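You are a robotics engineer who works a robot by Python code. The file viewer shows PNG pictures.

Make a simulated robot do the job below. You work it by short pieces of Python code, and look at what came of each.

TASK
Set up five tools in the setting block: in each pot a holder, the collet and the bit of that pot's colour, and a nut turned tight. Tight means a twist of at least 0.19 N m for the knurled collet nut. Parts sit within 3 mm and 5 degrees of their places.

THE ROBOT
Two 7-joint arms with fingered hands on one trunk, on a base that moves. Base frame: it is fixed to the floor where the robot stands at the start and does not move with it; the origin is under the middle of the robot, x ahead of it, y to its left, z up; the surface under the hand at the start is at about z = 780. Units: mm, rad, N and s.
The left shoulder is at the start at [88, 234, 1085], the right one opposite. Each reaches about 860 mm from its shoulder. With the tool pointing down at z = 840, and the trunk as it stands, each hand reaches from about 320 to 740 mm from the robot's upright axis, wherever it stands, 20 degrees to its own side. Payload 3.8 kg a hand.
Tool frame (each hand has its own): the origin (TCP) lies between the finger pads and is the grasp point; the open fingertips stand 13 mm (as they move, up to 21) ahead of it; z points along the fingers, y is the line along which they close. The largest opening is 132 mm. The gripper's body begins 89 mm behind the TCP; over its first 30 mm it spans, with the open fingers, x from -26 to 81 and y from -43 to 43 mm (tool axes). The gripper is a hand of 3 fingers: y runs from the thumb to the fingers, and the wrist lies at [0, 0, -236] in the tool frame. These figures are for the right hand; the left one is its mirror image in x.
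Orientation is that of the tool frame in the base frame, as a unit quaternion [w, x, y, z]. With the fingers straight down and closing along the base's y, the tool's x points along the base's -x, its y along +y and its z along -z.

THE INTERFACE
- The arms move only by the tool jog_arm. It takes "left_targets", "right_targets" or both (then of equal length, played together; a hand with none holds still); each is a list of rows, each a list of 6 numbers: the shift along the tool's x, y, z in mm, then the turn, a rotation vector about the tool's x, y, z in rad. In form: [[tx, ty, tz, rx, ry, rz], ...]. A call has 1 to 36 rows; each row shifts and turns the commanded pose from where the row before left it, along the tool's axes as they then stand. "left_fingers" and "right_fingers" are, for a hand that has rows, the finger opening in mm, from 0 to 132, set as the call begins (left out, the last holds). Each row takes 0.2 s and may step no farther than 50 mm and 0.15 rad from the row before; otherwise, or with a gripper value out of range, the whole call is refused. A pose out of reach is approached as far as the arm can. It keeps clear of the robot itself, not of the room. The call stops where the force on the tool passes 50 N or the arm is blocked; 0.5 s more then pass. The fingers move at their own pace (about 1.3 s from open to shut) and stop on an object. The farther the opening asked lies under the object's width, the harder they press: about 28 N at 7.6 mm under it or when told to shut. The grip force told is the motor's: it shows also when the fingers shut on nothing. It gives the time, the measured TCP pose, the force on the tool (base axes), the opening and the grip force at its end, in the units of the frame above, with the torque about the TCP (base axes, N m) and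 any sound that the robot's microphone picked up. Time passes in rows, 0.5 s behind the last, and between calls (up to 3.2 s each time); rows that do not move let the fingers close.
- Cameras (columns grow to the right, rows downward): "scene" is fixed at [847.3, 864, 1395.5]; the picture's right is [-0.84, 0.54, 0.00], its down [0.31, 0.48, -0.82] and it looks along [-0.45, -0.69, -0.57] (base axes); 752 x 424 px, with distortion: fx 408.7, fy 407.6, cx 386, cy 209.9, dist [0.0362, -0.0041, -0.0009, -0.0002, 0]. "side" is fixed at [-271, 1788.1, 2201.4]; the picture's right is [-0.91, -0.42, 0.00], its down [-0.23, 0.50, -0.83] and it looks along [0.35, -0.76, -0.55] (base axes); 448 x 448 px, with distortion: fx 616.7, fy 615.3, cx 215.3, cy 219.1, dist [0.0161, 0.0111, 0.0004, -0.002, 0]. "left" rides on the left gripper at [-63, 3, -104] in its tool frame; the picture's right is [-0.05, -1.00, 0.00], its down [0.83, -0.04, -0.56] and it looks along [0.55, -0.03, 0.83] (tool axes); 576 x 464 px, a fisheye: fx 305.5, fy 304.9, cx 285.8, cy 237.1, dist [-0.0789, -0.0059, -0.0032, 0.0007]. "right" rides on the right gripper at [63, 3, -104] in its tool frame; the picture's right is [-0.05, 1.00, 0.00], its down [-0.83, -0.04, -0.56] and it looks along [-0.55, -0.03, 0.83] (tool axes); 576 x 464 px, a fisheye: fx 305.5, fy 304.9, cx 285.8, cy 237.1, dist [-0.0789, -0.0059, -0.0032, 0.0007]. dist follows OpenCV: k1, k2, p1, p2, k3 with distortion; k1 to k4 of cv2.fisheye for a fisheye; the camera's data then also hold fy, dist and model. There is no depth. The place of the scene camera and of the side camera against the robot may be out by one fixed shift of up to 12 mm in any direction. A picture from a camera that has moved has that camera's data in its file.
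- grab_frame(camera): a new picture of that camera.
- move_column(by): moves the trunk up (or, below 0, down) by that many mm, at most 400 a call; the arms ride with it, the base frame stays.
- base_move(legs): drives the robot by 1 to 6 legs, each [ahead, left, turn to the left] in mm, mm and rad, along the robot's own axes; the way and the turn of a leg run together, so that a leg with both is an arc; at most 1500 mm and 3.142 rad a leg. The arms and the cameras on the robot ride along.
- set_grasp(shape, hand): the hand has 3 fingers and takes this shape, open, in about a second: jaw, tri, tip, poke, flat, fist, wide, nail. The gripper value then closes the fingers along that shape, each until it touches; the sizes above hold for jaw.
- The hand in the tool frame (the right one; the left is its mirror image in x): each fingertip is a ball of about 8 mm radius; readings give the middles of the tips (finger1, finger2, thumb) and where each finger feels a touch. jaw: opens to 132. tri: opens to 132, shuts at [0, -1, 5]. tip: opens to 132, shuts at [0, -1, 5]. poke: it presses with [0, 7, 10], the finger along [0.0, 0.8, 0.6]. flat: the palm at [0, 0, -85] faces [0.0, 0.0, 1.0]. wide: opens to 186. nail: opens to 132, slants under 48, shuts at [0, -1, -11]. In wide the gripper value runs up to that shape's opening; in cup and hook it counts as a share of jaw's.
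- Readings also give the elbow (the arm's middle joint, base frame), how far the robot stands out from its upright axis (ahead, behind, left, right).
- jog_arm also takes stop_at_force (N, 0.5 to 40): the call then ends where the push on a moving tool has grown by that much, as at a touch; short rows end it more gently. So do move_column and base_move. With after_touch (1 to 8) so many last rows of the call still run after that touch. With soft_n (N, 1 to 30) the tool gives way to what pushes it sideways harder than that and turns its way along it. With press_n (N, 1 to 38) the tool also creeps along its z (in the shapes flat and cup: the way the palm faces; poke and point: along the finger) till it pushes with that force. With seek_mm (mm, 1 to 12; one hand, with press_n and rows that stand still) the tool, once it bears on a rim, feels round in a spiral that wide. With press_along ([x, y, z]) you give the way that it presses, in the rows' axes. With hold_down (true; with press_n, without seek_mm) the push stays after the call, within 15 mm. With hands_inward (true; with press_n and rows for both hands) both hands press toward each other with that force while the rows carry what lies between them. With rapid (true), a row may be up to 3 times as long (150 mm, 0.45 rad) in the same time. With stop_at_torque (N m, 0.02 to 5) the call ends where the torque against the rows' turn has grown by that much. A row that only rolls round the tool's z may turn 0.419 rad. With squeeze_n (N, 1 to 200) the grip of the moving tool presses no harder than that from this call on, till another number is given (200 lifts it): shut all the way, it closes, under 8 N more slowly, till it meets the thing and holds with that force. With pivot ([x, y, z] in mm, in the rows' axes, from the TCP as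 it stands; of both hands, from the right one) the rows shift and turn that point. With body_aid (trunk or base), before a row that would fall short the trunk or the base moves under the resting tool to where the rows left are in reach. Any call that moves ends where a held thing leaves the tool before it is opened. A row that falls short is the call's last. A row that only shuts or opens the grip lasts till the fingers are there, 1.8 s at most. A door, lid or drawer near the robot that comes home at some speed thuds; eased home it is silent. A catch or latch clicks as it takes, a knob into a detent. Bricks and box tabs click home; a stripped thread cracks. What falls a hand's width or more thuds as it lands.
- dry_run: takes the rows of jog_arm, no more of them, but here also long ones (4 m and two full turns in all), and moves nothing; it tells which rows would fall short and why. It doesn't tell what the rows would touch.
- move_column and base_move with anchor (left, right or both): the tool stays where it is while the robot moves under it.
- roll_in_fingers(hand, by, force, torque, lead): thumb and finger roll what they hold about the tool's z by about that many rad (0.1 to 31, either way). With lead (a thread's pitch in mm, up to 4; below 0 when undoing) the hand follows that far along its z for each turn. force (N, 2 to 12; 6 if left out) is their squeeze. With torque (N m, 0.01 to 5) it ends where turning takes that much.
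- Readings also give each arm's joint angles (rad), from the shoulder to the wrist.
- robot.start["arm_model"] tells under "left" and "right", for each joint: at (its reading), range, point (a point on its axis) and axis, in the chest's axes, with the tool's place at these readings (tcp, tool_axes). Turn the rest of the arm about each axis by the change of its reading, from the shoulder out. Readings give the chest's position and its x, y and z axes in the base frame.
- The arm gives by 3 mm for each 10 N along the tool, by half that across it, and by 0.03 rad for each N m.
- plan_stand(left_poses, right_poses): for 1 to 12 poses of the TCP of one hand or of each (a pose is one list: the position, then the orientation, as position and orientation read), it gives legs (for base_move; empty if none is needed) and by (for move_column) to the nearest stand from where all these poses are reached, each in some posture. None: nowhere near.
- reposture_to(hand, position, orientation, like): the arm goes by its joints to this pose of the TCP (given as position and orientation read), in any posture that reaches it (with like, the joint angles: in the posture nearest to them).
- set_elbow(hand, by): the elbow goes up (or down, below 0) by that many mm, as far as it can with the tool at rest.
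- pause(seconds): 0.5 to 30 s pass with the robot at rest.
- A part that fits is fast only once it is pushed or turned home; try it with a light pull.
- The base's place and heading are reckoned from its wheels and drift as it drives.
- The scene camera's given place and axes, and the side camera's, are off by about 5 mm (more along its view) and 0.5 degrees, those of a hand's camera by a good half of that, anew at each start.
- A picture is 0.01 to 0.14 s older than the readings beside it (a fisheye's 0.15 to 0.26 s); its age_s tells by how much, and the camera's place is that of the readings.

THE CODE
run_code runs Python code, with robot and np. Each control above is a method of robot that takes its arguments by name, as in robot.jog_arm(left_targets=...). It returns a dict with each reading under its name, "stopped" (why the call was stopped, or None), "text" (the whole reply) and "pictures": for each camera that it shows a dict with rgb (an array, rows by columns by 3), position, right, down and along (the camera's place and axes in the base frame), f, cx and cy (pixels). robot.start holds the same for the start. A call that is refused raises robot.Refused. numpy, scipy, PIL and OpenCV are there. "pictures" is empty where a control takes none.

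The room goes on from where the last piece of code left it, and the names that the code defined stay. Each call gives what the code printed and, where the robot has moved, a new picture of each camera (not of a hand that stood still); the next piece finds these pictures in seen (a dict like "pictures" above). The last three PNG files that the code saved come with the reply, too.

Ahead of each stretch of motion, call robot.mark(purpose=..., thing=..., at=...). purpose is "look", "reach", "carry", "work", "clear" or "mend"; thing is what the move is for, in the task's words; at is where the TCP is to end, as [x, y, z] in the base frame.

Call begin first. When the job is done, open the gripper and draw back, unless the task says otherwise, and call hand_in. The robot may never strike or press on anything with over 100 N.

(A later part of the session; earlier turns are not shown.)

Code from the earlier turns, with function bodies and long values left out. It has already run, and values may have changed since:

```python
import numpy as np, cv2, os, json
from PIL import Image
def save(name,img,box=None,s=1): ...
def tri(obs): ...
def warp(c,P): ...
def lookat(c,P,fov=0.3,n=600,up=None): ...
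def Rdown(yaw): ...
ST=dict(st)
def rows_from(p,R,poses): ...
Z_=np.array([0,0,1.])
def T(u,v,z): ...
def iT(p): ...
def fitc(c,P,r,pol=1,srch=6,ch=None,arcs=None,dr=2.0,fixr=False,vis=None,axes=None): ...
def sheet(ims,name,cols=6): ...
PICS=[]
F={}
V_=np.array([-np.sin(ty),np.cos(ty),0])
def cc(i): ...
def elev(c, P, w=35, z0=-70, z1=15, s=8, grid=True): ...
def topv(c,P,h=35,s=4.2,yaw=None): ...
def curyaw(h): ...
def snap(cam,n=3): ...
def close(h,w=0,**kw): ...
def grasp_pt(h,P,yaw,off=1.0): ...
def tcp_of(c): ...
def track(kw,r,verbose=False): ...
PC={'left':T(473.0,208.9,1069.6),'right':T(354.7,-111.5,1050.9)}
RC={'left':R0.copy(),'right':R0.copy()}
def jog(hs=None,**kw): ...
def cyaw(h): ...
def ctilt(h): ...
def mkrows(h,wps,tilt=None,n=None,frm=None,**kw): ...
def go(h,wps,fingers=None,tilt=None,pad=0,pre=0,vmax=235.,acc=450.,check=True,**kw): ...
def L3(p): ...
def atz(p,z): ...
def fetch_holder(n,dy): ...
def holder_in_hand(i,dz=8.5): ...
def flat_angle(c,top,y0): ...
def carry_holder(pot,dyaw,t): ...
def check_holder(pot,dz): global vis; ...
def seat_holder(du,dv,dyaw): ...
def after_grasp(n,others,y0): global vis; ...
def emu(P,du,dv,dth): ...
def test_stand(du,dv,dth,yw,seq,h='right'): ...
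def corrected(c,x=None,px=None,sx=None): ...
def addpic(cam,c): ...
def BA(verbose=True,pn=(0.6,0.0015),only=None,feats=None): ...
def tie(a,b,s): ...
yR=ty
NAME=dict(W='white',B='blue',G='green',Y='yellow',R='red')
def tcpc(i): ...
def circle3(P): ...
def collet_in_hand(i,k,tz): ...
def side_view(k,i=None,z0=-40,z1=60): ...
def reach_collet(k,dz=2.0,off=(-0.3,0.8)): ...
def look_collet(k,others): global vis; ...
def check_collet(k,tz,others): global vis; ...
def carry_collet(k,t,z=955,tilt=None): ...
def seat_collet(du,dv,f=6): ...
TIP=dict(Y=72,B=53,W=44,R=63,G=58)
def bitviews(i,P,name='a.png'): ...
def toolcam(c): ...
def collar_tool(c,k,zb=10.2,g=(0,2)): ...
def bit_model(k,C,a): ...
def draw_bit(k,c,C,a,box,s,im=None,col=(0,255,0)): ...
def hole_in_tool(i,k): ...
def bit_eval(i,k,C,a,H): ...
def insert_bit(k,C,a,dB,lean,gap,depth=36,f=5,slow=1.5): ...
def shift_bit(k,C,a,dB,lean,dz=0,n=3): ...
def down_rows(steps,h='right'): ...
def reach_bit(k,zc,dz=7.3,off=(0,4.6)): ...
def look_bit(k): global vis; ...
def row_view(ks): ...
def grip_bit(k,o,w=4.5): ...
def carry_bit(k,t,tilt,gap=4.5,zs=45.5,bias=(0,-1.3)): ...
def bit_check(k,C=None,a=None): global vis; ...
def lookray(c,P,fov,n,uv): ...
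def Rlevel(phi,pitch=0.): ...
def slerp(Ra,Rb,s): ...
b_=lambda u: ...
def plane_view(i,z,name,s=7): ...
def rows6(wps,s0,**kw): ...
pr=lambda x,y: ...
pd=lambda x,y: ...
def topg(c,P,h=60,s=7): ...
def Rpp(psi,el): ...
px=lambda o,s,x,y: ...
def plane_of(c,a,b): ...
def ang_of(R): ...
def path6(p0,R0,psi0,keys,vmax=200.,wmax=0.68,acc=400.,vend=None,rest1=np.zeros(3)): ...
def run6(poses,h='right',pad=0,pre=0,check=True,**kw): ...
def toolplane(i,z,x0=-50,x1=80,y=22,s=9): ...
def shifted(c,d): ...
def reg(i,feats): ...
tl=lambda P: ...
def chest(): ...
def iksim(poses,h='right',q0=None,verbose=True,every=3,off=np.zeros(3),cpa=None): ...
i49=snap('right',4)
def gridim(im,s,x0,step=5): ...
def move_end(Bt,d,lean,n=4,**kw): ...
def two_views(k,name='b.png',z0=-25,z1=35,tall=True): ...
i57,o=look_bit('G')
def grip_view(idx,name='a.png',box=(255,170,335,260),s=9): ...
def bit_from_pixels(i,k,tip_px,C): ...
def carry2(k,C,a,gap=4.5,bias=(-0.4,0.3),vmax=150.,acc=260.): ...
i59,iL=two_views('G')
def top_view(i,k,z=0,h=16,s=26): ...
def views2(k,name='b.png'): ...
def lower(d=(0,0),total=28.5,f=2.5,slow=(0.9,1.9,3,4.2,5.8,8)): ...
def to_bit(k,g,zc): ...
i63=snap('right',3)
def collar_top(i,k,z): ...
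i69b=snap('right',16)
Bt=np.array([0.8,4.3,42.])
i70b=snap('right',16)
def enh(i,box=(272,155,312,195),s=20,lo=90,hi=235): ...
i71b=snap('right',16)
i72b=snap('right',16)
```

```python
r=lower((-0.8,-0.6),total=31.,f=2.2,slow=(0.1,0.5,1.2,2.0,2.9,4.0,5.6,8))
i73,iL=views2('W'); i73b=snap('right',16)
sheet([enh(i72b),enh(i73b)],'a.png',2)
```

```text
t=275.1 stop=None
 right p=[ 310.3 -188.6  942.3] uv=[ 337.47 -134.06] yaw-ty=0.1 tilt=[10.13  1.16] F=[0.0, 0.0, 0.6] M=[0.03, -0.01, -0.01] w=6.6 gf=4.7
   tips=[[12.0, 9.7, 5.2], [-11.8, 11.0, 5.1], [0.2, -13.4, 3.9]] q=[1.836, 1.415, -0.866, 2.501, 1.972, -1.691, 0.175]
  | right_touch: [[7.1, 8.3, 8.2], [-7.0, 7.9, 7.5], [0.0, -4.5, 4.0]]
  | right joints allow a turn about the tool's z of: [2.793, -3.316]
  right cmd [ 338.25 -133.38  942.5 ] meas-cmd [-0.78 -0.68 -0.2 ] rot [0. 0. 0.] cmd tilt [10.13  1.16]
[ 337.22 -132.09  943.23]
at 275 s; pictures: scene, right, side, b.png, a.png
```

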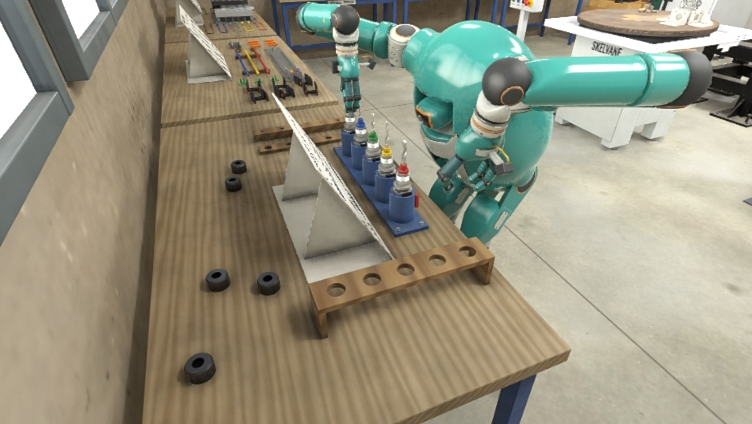

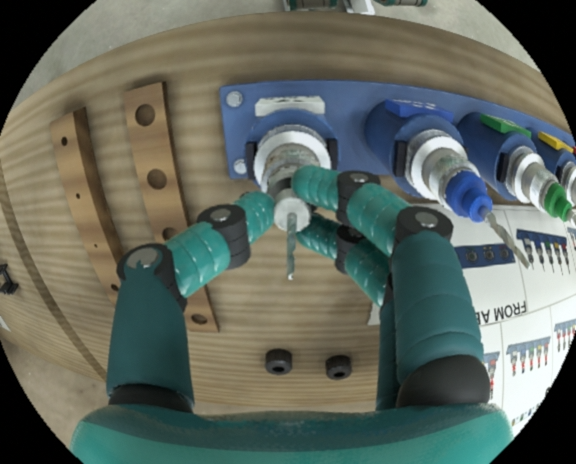

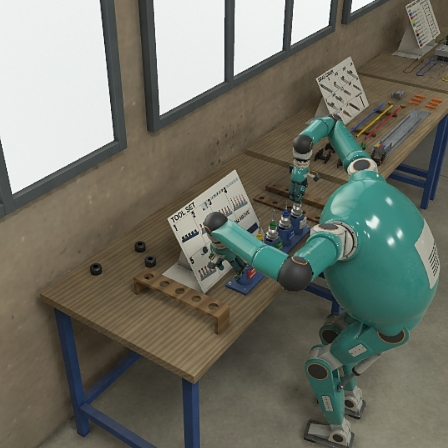

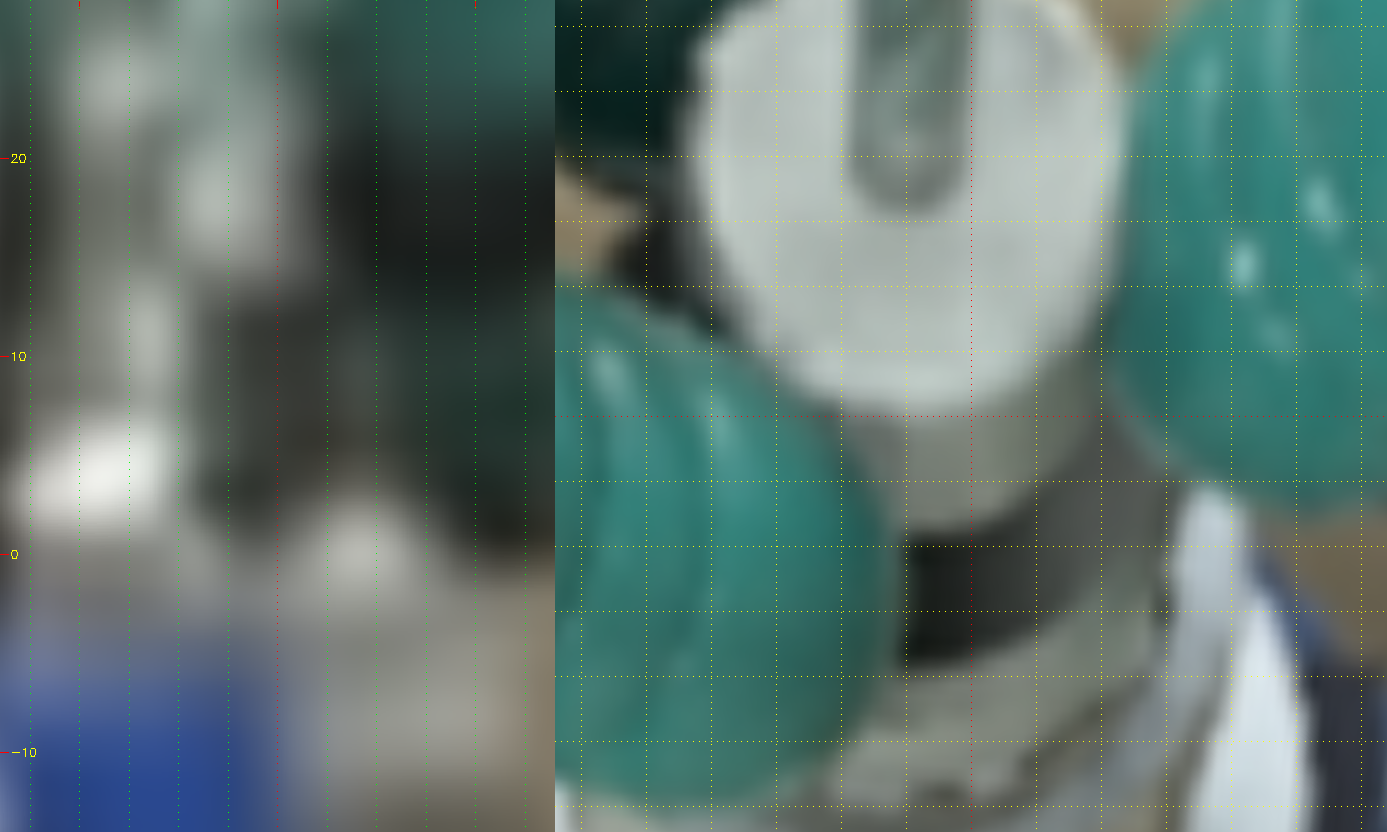

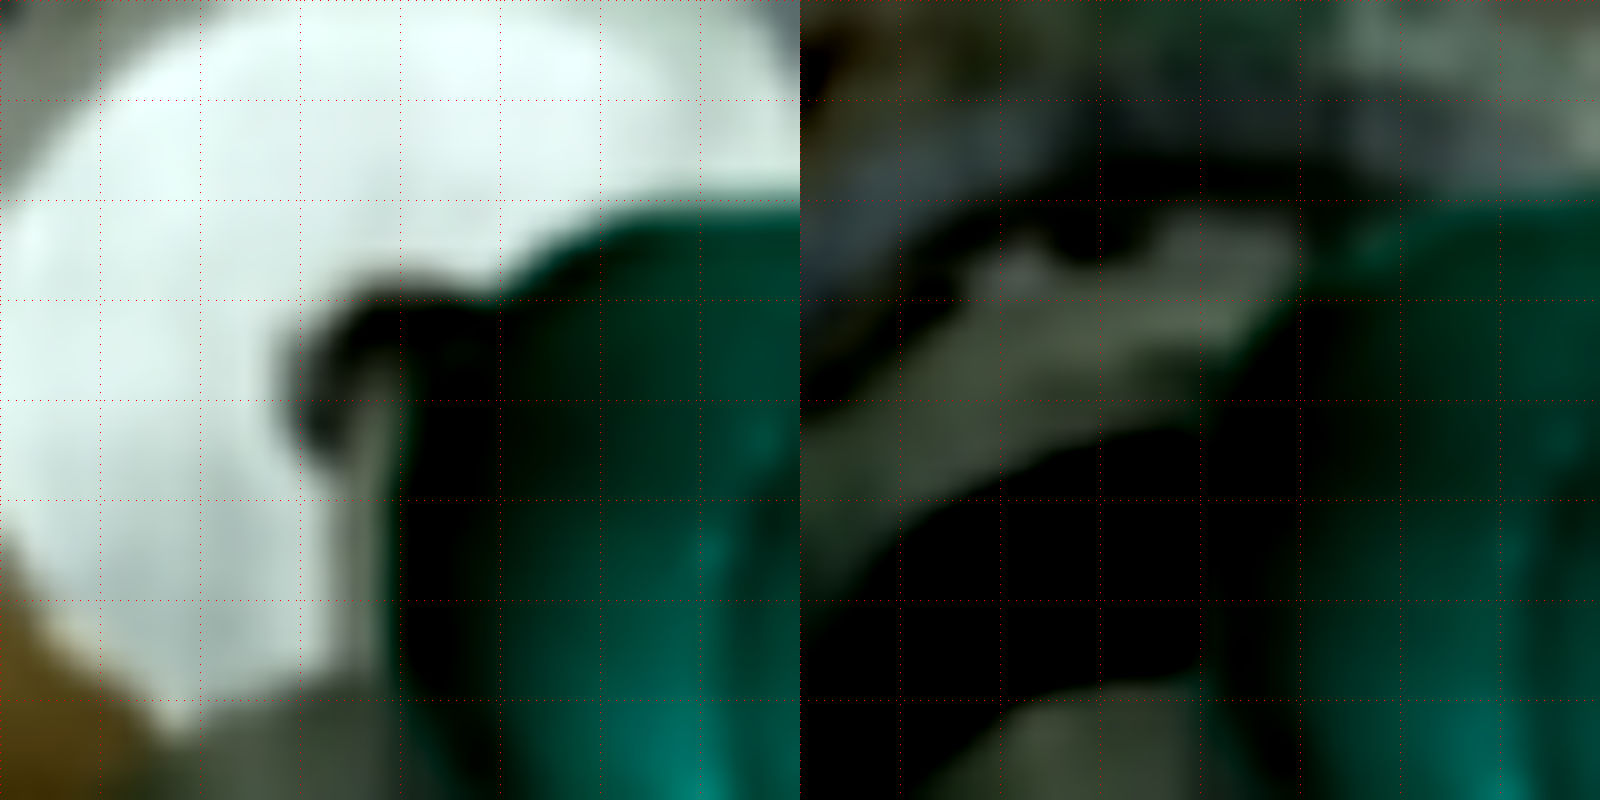

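```python
o0=T(420,390,781); up_=T(135,0,274); L=np.linalg.norm(up_); up_/=L
def cardview(c,s=3.2):
    a,b=np.meshgrid(np.arange(-10,440,1/s),np.arange(L+10,-10,-1/s))
    return warp(c,o0+a[...,None]*(-V_)+b[...,None]*up_)
Image.fromarray(cardview(cc(i49))).save('a.png')
Image.fromarray(cardview(cc(i59))).save('b.png')
print({n:iT(F[n]) for n in F if n[0]=='n'})
```

```text
{'n1': array([705.85, -68.16, 806.23]), 'n2': array([ 680.51, -163.65,  806.22]), 'n3': array([682.15, 361.04, 806.23]), 'n4': array([774.37, 312.01, 806.23]), 'n5': array([815.45, 511.92, 806.23])}
at 275 s; pictures: a.png, b.png
```

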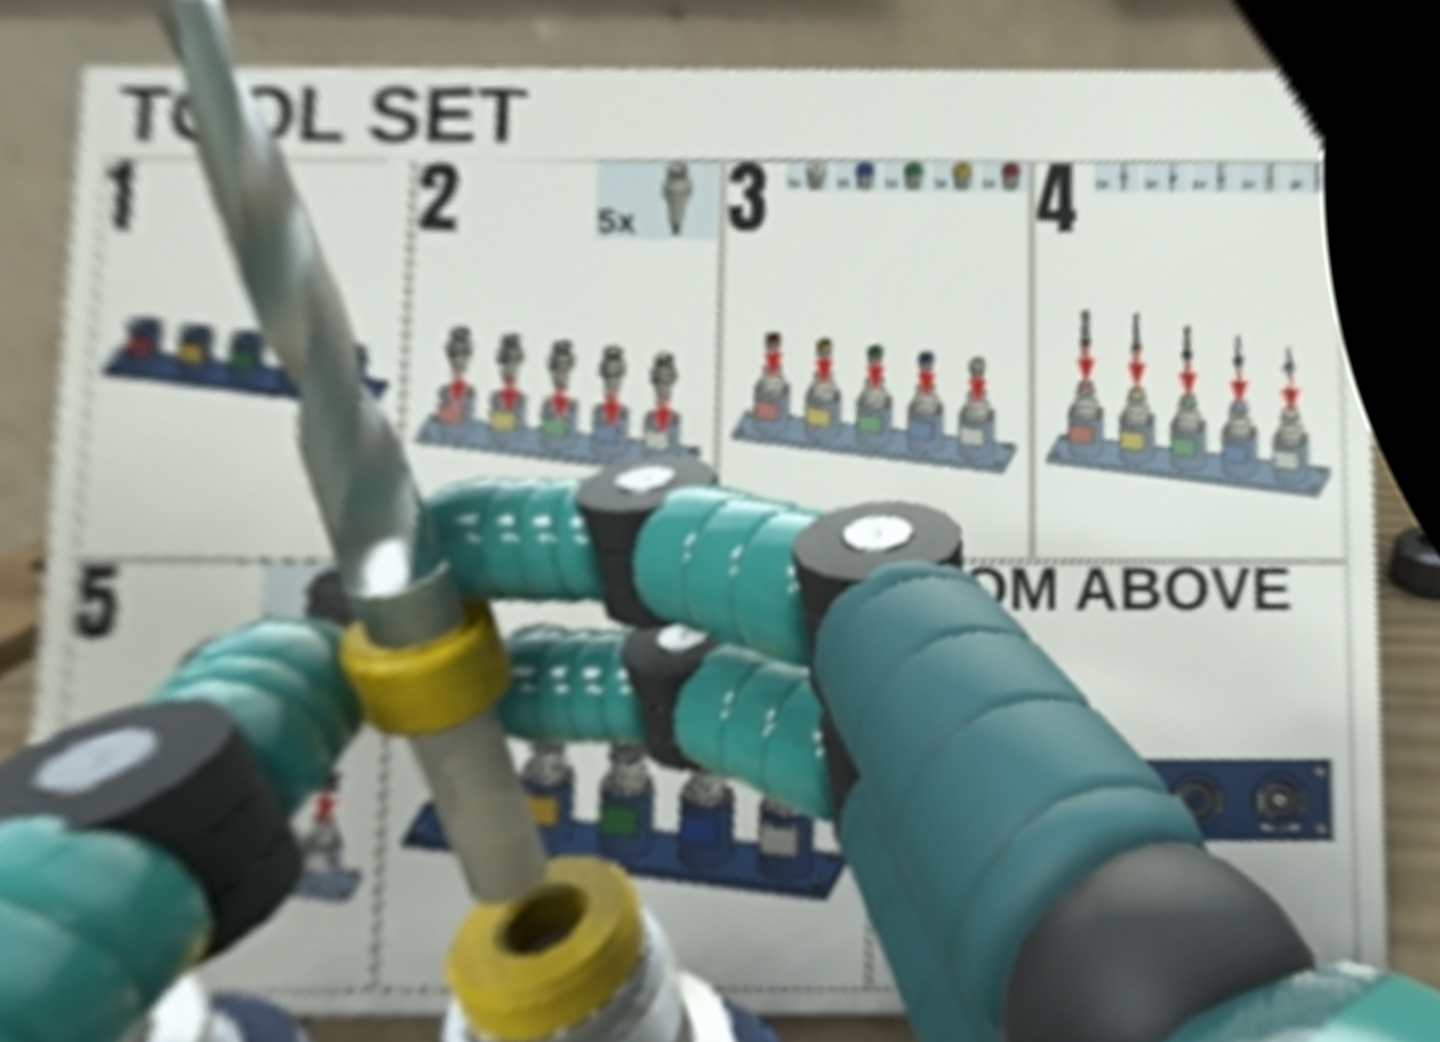

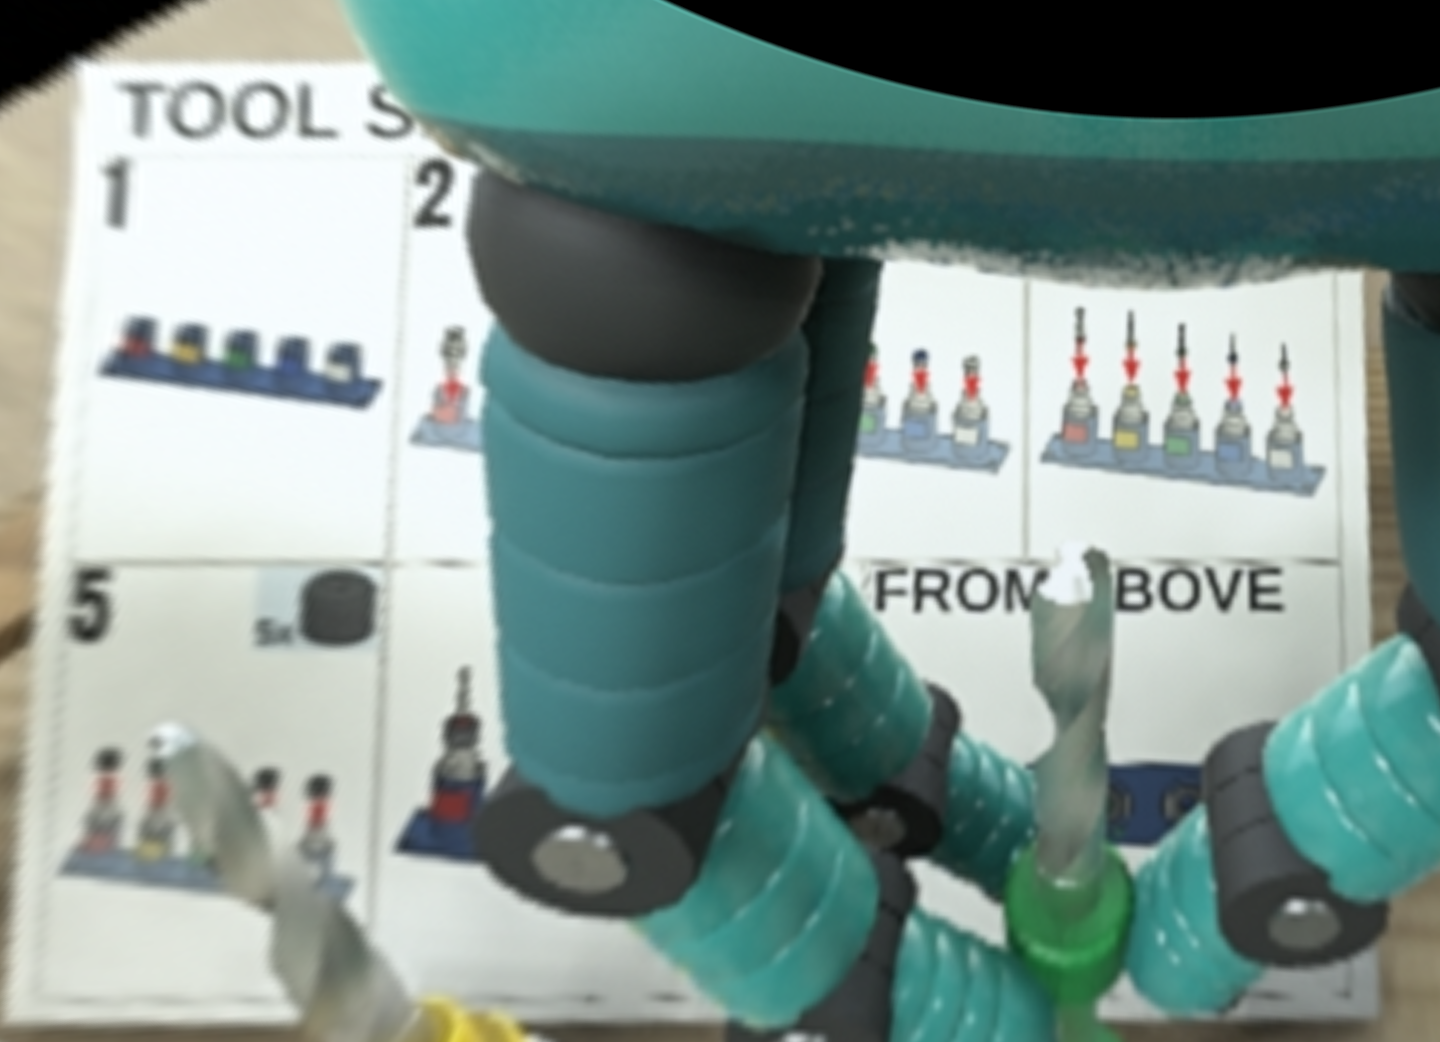

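```python
ims=[]
for j in (i57,i63,i69b,i73b):
    for n in ('n2','n1'):
        im=lookat(cc(j),F[n]+T(1.5,2.5,-12),0.2,330,up=Z_); ims.append(im)
sheet(ims,'a.png',4)
for j in (i57,i69b,i73b):
    for n in ('n2','n1'):
        c=cc(j); im=topv(c,F[n],35,6); ims.append(im)
sheet(ims[8:],'b.png',2)
for n,yw in (('n2',0),('n1',0)):
    poses=[(atz(PC['right'],1000),Rdown(yR)),(atz(F[n]+T(-100,-60,0),930),Rdown(yR+yw)),(atz(F[n],870),Rdown(yR+yw)),(atz(F[n],802),Rdown(yR+yw))]
    print(n,robot.dry_run(right_targets=rows_from(PC['right'],RC['right'],poses))['text'][:300])
    iksim(poses,every=1)
```

```text
n2 every row is in reach
right fingertips at the last pose, as now bent (base frame): [[633.0, -264.0, 797.0], [657.0, -267.0, 797.0], [641.0, -288.0, 798.0]]
0 [ 338. -133. 1000.] [ 2.    1.44 -0.84  2.41  2.14 -1.76  0.14] dq 0.17 err 0.000 elbow [ 355. -423. 1165.]
1 [ 581. -224.  930.] [ 1.54  1.28 -0.65  1.63  1.54 -1.92 -0.71] dq 0.85 err 0.000 elbow [ 375. -417. 1066.]
2 [ 681. -164.  870.] [ 1.67  0.91 -0.74  1.08  1.25 -1.83 -0.94] dq 0.55 err 0.000 elbow [ 429. -311. 1038.]
3 [ 681. -164.  802.] [ 1.56  0.87 -0.73  1.07  1.19 -1.73 -0.96] dq 0.11 err 0.000 elbow [ 423. -311. 1002.]
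n1 every row is in reach
right fingertips at the last pose, as now bent (base frame): [[674.0, -174.0, 797.0], [698.0, -177.0, 797.0], [682.0, -199.0, 798.0]]
0 [ 338. -133. 1000.] [ 2.    1.44 -0.84  2.41  2.14 -1.76  0.14] dq 0.17 err 0.000 elbow [ 355. -423. 1165.]
1 [ 606. -128.  930.] [ 1.8   1.09 -0.94  1.47  1.56 -1.83 -0.61] dq 0.94 err 0.000 elbow [ 418. -347. 1089.]
2 [706. -68. 870.] [ 1.91  0.67 -1.01  0.71  1.35 -1.7  -0.96] dq 0.76 err 0.001 elbow [ 446. -213. 1073.]
3 [706. -68. 802.] [ 1.81  0.64 -1.02  0.7   1.32 -1.6  -0.97] dq 0.11 err 0.001 elbow [ 444. -213. 1038.]
at 275 s; pictures: scene, side, a.png, b.png
```

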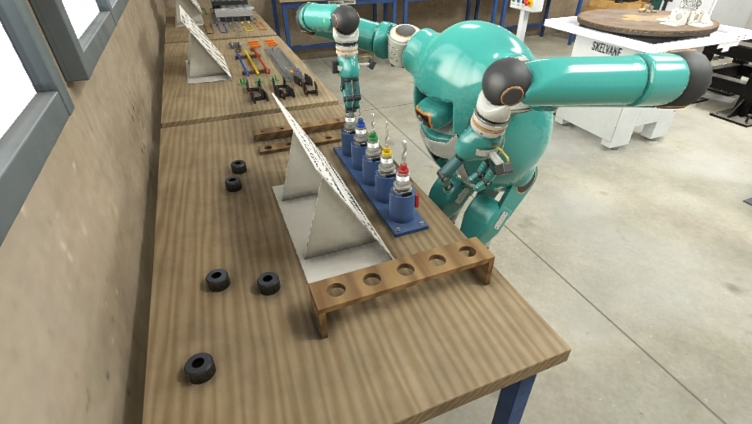

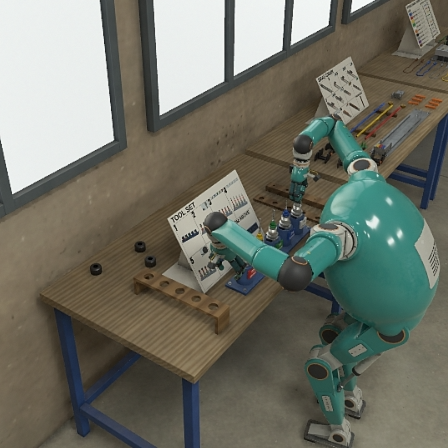

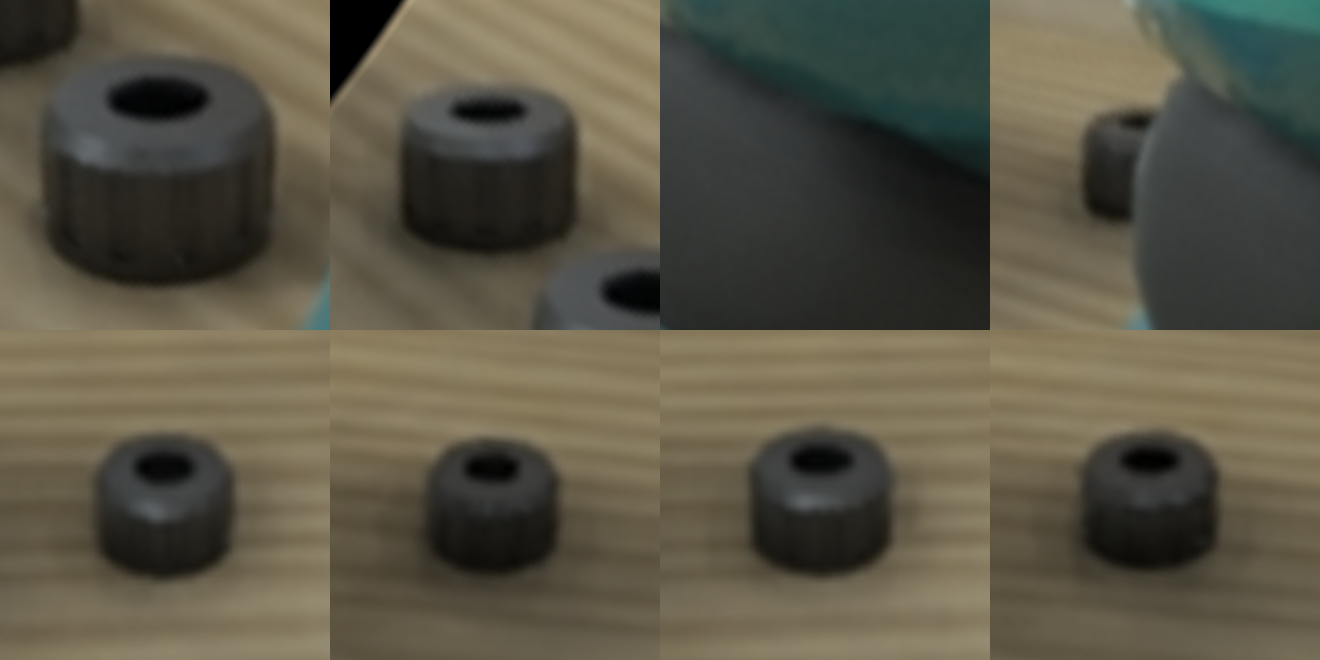

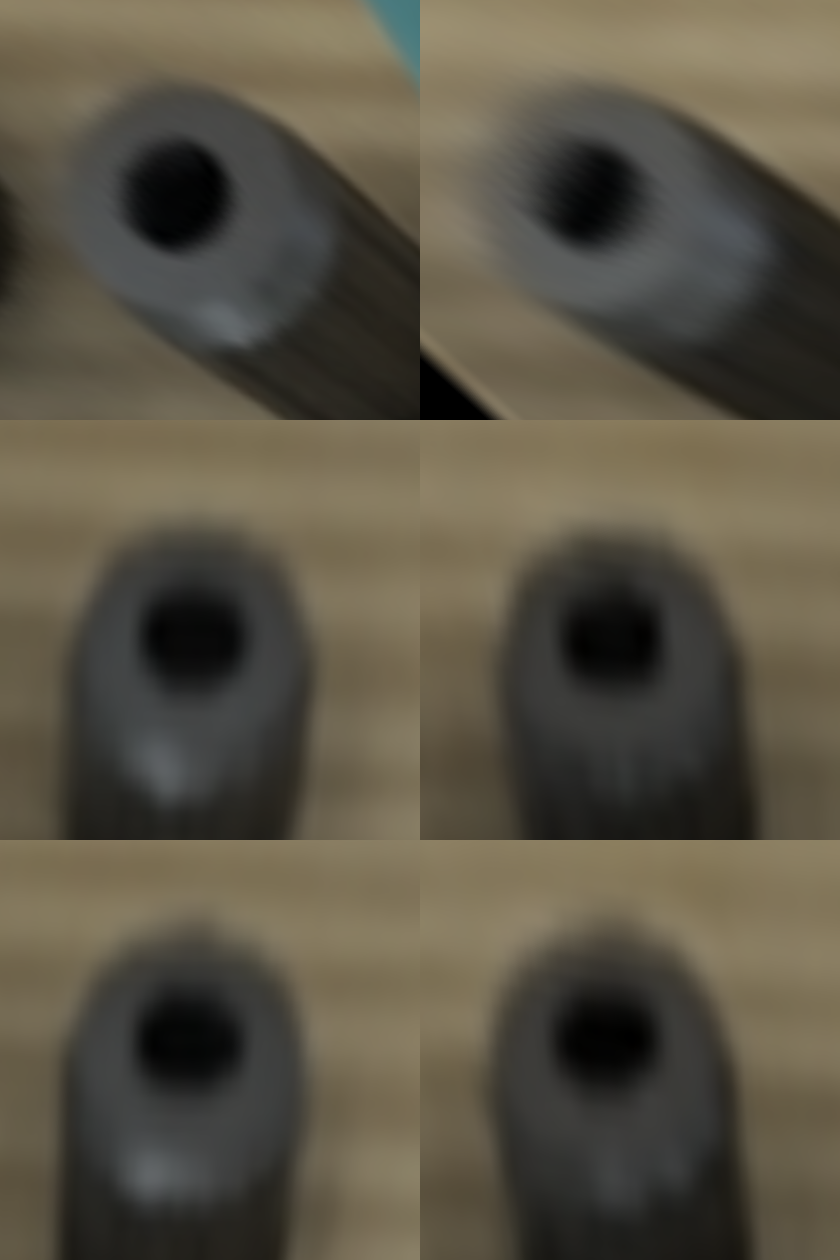

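```python
NUT={}
for n in ('n2','n1'):
    ob=[(cc(j),fitc(cc(j),F[n]+T(1.5,3.5,0),9,1,srch=6,fixr=True)[2]) for j in (i57,i69b,i73b,i72b)]
    NUT[n],e=tri(ob); print(n,iT(NUT[n]),e)
def to_nut(n,zc,off=(0.6,3.4),z=802.6,bias=(-1.0,0.3)):
    g=atz(NUT[n]-Rdown(yR)@np.array([*off,0])+T(*bias,0),z); robot.mark(purpose='reach',thing='collet nut',at=L3(g))
    p=PC['right']; y0=cyaw('right'); u0,v0,_=iT(p); u1,v1,_=iT(g)
    wps=[(atz(p,zc+6),y0,130,10),(T(520,-175,960),yR,None,70),(atz(g,850),yR,None,25),(g+[0,0,10],yR,80,3),(g,yR,25)]
    return go('right',wps,fingers=56,pre=3,pad=1)
r=to_nut('n2',1000)
i74=snap('right',4)
def nut_look(i,h='right',name='a.png'):
    z=0.5*(tcpc(i)[0][2]+ST[h+'_position'][2]); vis=[]
    o=fitc(toolcam(PICS[i]),[0,3,z-806.2],9,1,srch=5,vis=vis); print('z',round(z,1),'hole in tool',o[0],round(o[1],2),round(o[3],2))
    save(name,PICS[i]['rgb'],(215,150,365,290),7); return o
o=nut_look(i74)
```

```text
n2 [ 680.51 -160.49  806.9 ] [array([-0.1, -1. ]), array([0.2, 0.8]), array([-0.4, -0. ]), array([ 0.2, -0.2])]
n1 [705.87 -64.66 806.9 ] [array([-0.1, -0.7]), array([0.4, 0.7]), array([-0.3, -0.1]), array([-0. , -0.1])]
t=280.6 stop=None
 right p=[ 643.1 -275.6  802.3] uv=[ 680.13 -164.19] yaw-ty=0.1 tilt=[2.16 1.83] F=[0.7, 0.2, 0.1] M=[0.0, 0.0, 0.0] w=55.4 gf=0.1
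   tips=[[12.5, 35.5, 5.4], [-11.8, 36.5, 5.3], [0.5, -37.2, 4.2]] q=[1.693, 0.969, -1.075, 1.089, 1.447, -1.574, -0.915]
  | right joints allow a turn about the tool's z of: [3.84, -2.094]
  right cmd [ 680.11 -163.59  802.6 ] meas-cmd [ 0.02 -0.6  -0.3 ] rot [ 2.16  1.82 -1.88] cmd tilt [-0.  0.]
z 802.8 hole in tool [-1.67  3.34 -3.35] 9.41 0.15
at 281 s; pictures: scene, right, side, a.png
```

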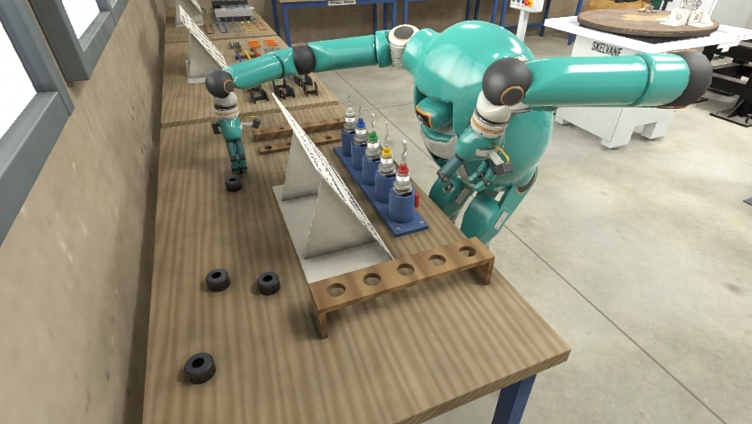

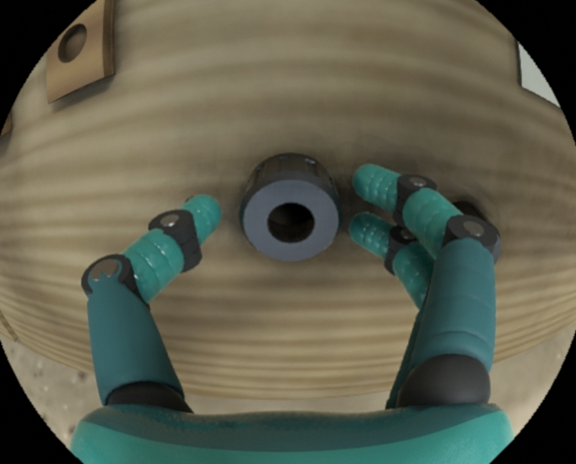

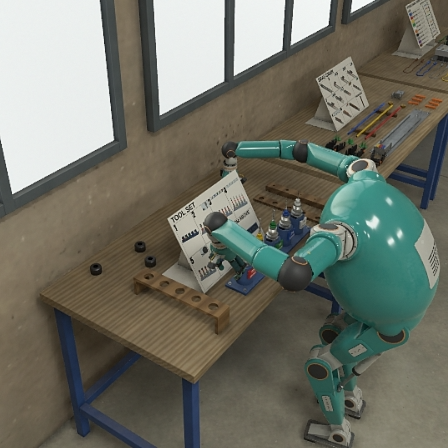

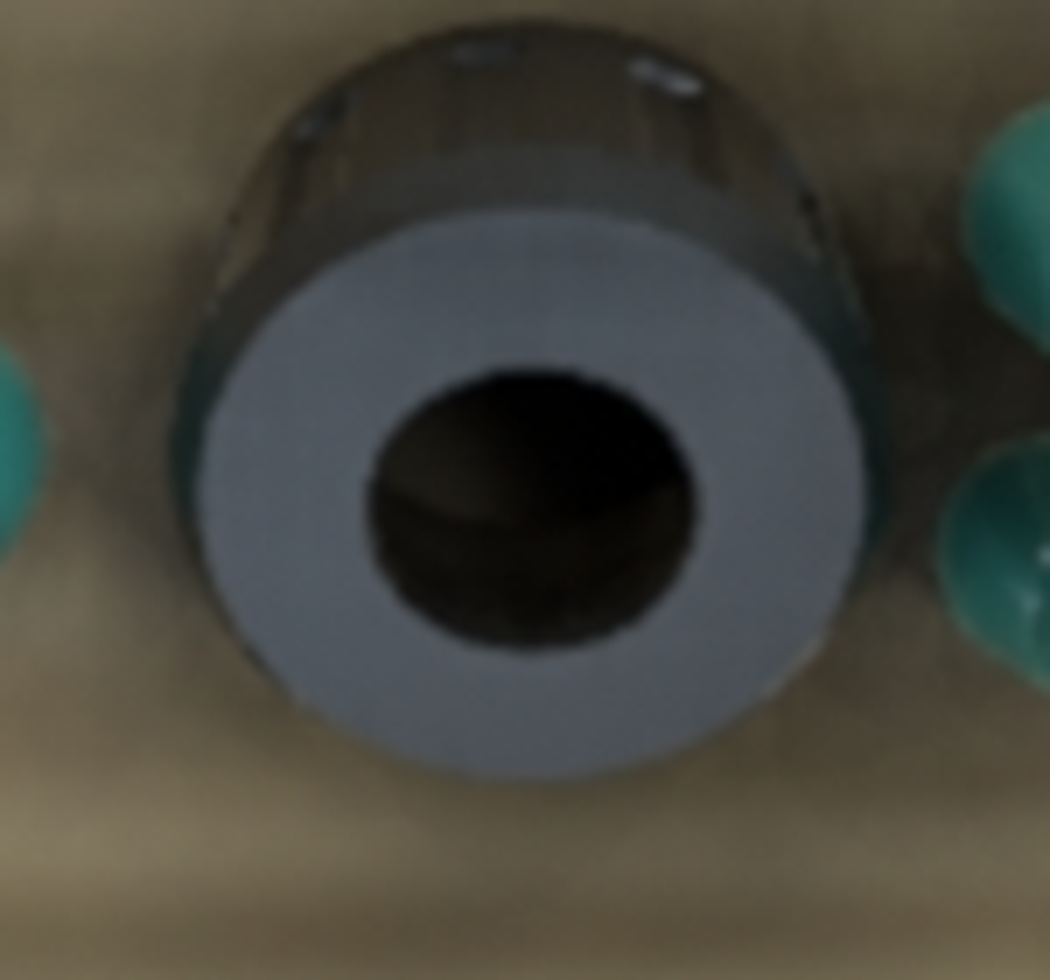

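```python
r=jog(right_targets=[[-0.5,0,0,0,0,0]]+[[0.]*6]*3,right_fingers=28,squeeze_n=16)
i75=snap('right',4); o=nut_look(i75); print(circle3(ST['right_fingertips']))
vis=[]; print(fitc(toolcam(PICS[i75]),o[0],19,-1,srch=2,vis=vis)[:2])
```

```text
t=282.2 stop=None
 right p=[ 643.2 -275.7  802. ] uv=[ 680.24 -164.27] yaw-ty=0.1 tilt=[2.16 1.83] F=[-0.5, 0.0, 0.0] M=[-0.02, 0.03, -0.02] w=37.1 gf=16.0
   tips=[[12.7, 23.9, 4.1], [-11.5, 26.5, 5.1], [-0.8, -25.6, 3.2]] q=[1.693, 0.97, -1.075, 1.089, 1.447, -1.574, -0.915]
  | left_mean force: [-0.35, -0.03, 0.04]
  | right_mean force: [0.26, -0.19, -0.03]
  | right_touch: [[9.9, 19.1, 4.0], [-9.7, 20.2, 4.7], [-1.2, -19.7, 2.5]]
  | right joints allow a turn about the tool's z of: [3.84, -2.094]
  right cmd [ 680.61 -163.59  802.6 ] meas-cmd [-0.37 -0.68 -0.6 ] rot [ 2.16  1.82 -1.88] cmd tilt [-0.  0.]
z 802.5 hole in tool [-2.17  2.62 -3.65] 9.46 0.15
(array([-1.97,  1.31]), np.float64(26.934408368252623))
(array([-2.11,  2.69, -3.65]), np.float64(19.082743400422398))
at 282 s; pictures: scene, right, side, a.png
```

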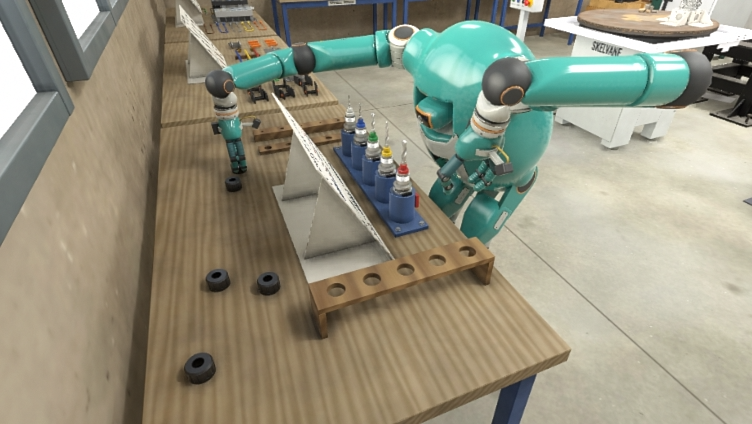

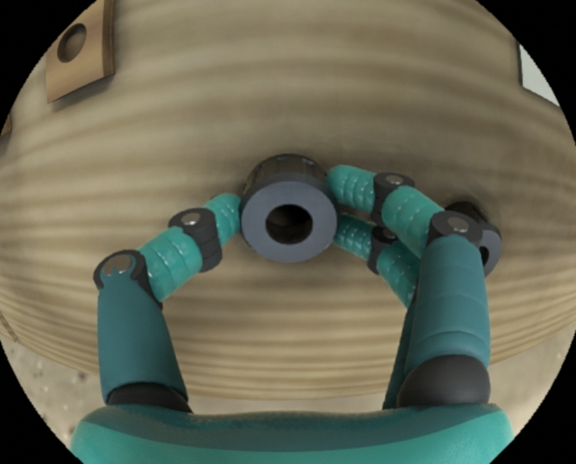

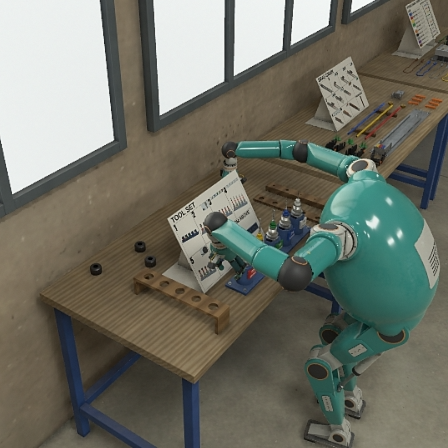

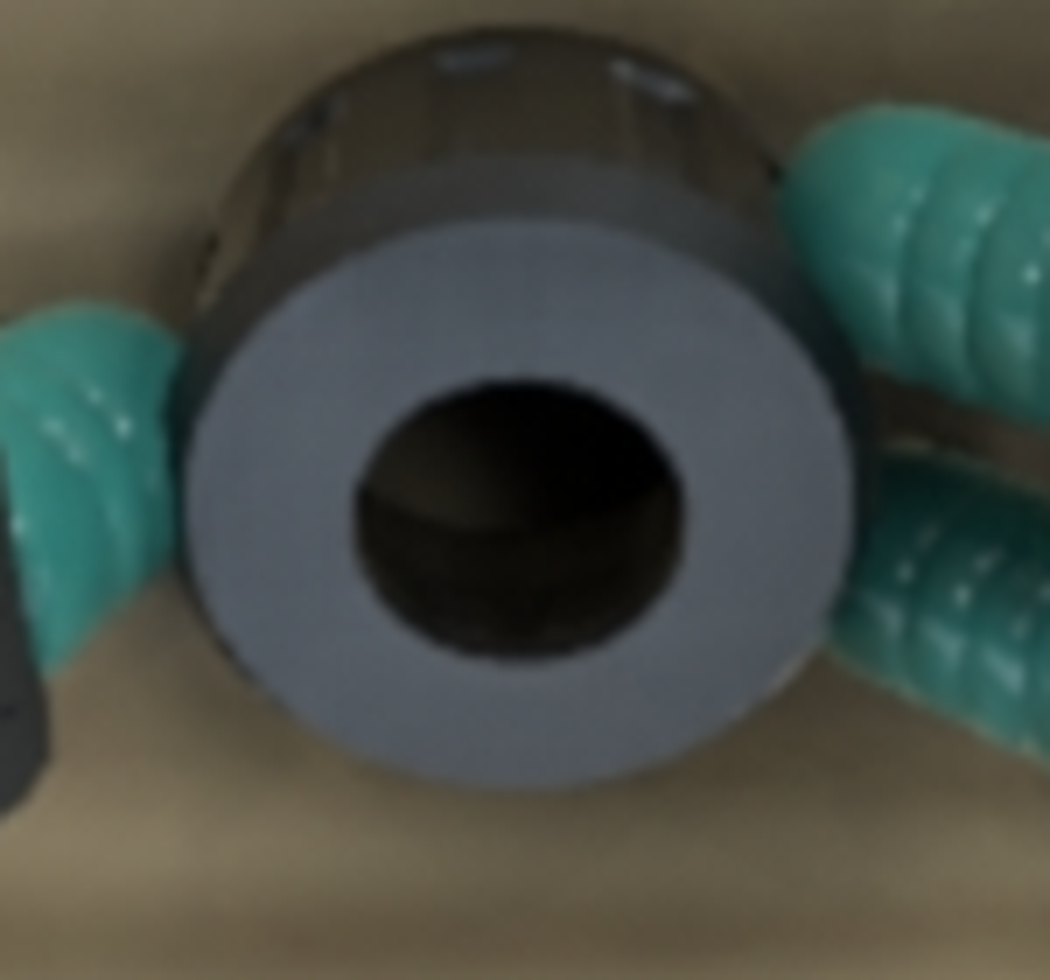

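```python
AX={'W':T(337.0,-131.2,0),'B':T(336.7,-36.0,0)}
def carry_nut(k,t,yw,zh=945.,via=(500,-170),bias=(-1.8,-0.3)):
    Rt=Rdown(yw); tgt=atz(AX[k]-Rt@np.array([t[0],t[1],0])+T(*bias,0),zh)
    robot.mark(purpose='carry',thing='collet nut onto the holder in the %s pot'%NAME[k],at=L3(atz(tgt,928)))
    p=PC['right']; y0=cyaw('right'); zc=928+5.5+TIP[k]+22+16
    wps=[(p+[0,0,12],y0,60,3),(atz(p,860),y0+0.1,150,30),(T(*via,zc-15),y0+(yw-y0)*0.5,None,60),(atz(tgt,zc+4),yw,None,10),(atz(tgt,zc-25),yw,90,2),(tgt+[0,0,8],yw,70,2),(tgt,yw,25)]
    return go('right',wps,vmax=210.,acc=400.,pad=1)
r=carry_nut('W',(-2.0,1.1),yR+3.05)
i76=snap('right',4); iL=snap('left',5)
save('a.png',PICS[i76]['rgb'],(215,150,365,290),7)
Image.fromarray(gridim(elev(cc(iL),F['kW'],w=45,z0=-70,z1=50,s=8),8,-45)).save('b.png')
```

```text
t=289.5 stop=None
 right p=[ 310.  -185.7  944.7] uv=[ 336.69 -131.25] yaw-ty=174.7 tilt=[0. 0.] F=[0.7, -0.3, -1.3] M=[0.01, -0.02, 0.0] w=35.9 gf=15.9
   tips=[[12.4, 24.3, 4.8], [-11.5, 26.5, 5.1], [-0.1, -25.2, 3.3]] q=[1.73, 1.363, -0.728, 2.501, 1.97, -1.758, -2.838]
  | right_touch: [[9.6, 18.7, 4.6], [-9.6, 21.6, 4.9], [-0.8, -18.9, 3.1]]
  | right joints allow a turn about the tool's z of: [5.934, -0.175]
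  right cmd [ 337.29 -130.59  945.  ] meas-cmd [-0.61 -0.66 -0.3 ] rot [-0.    0.    1.02] cmd tilt [0. 0.]
at 290 s; pictures: scene, right, side, a.png, b.png
```

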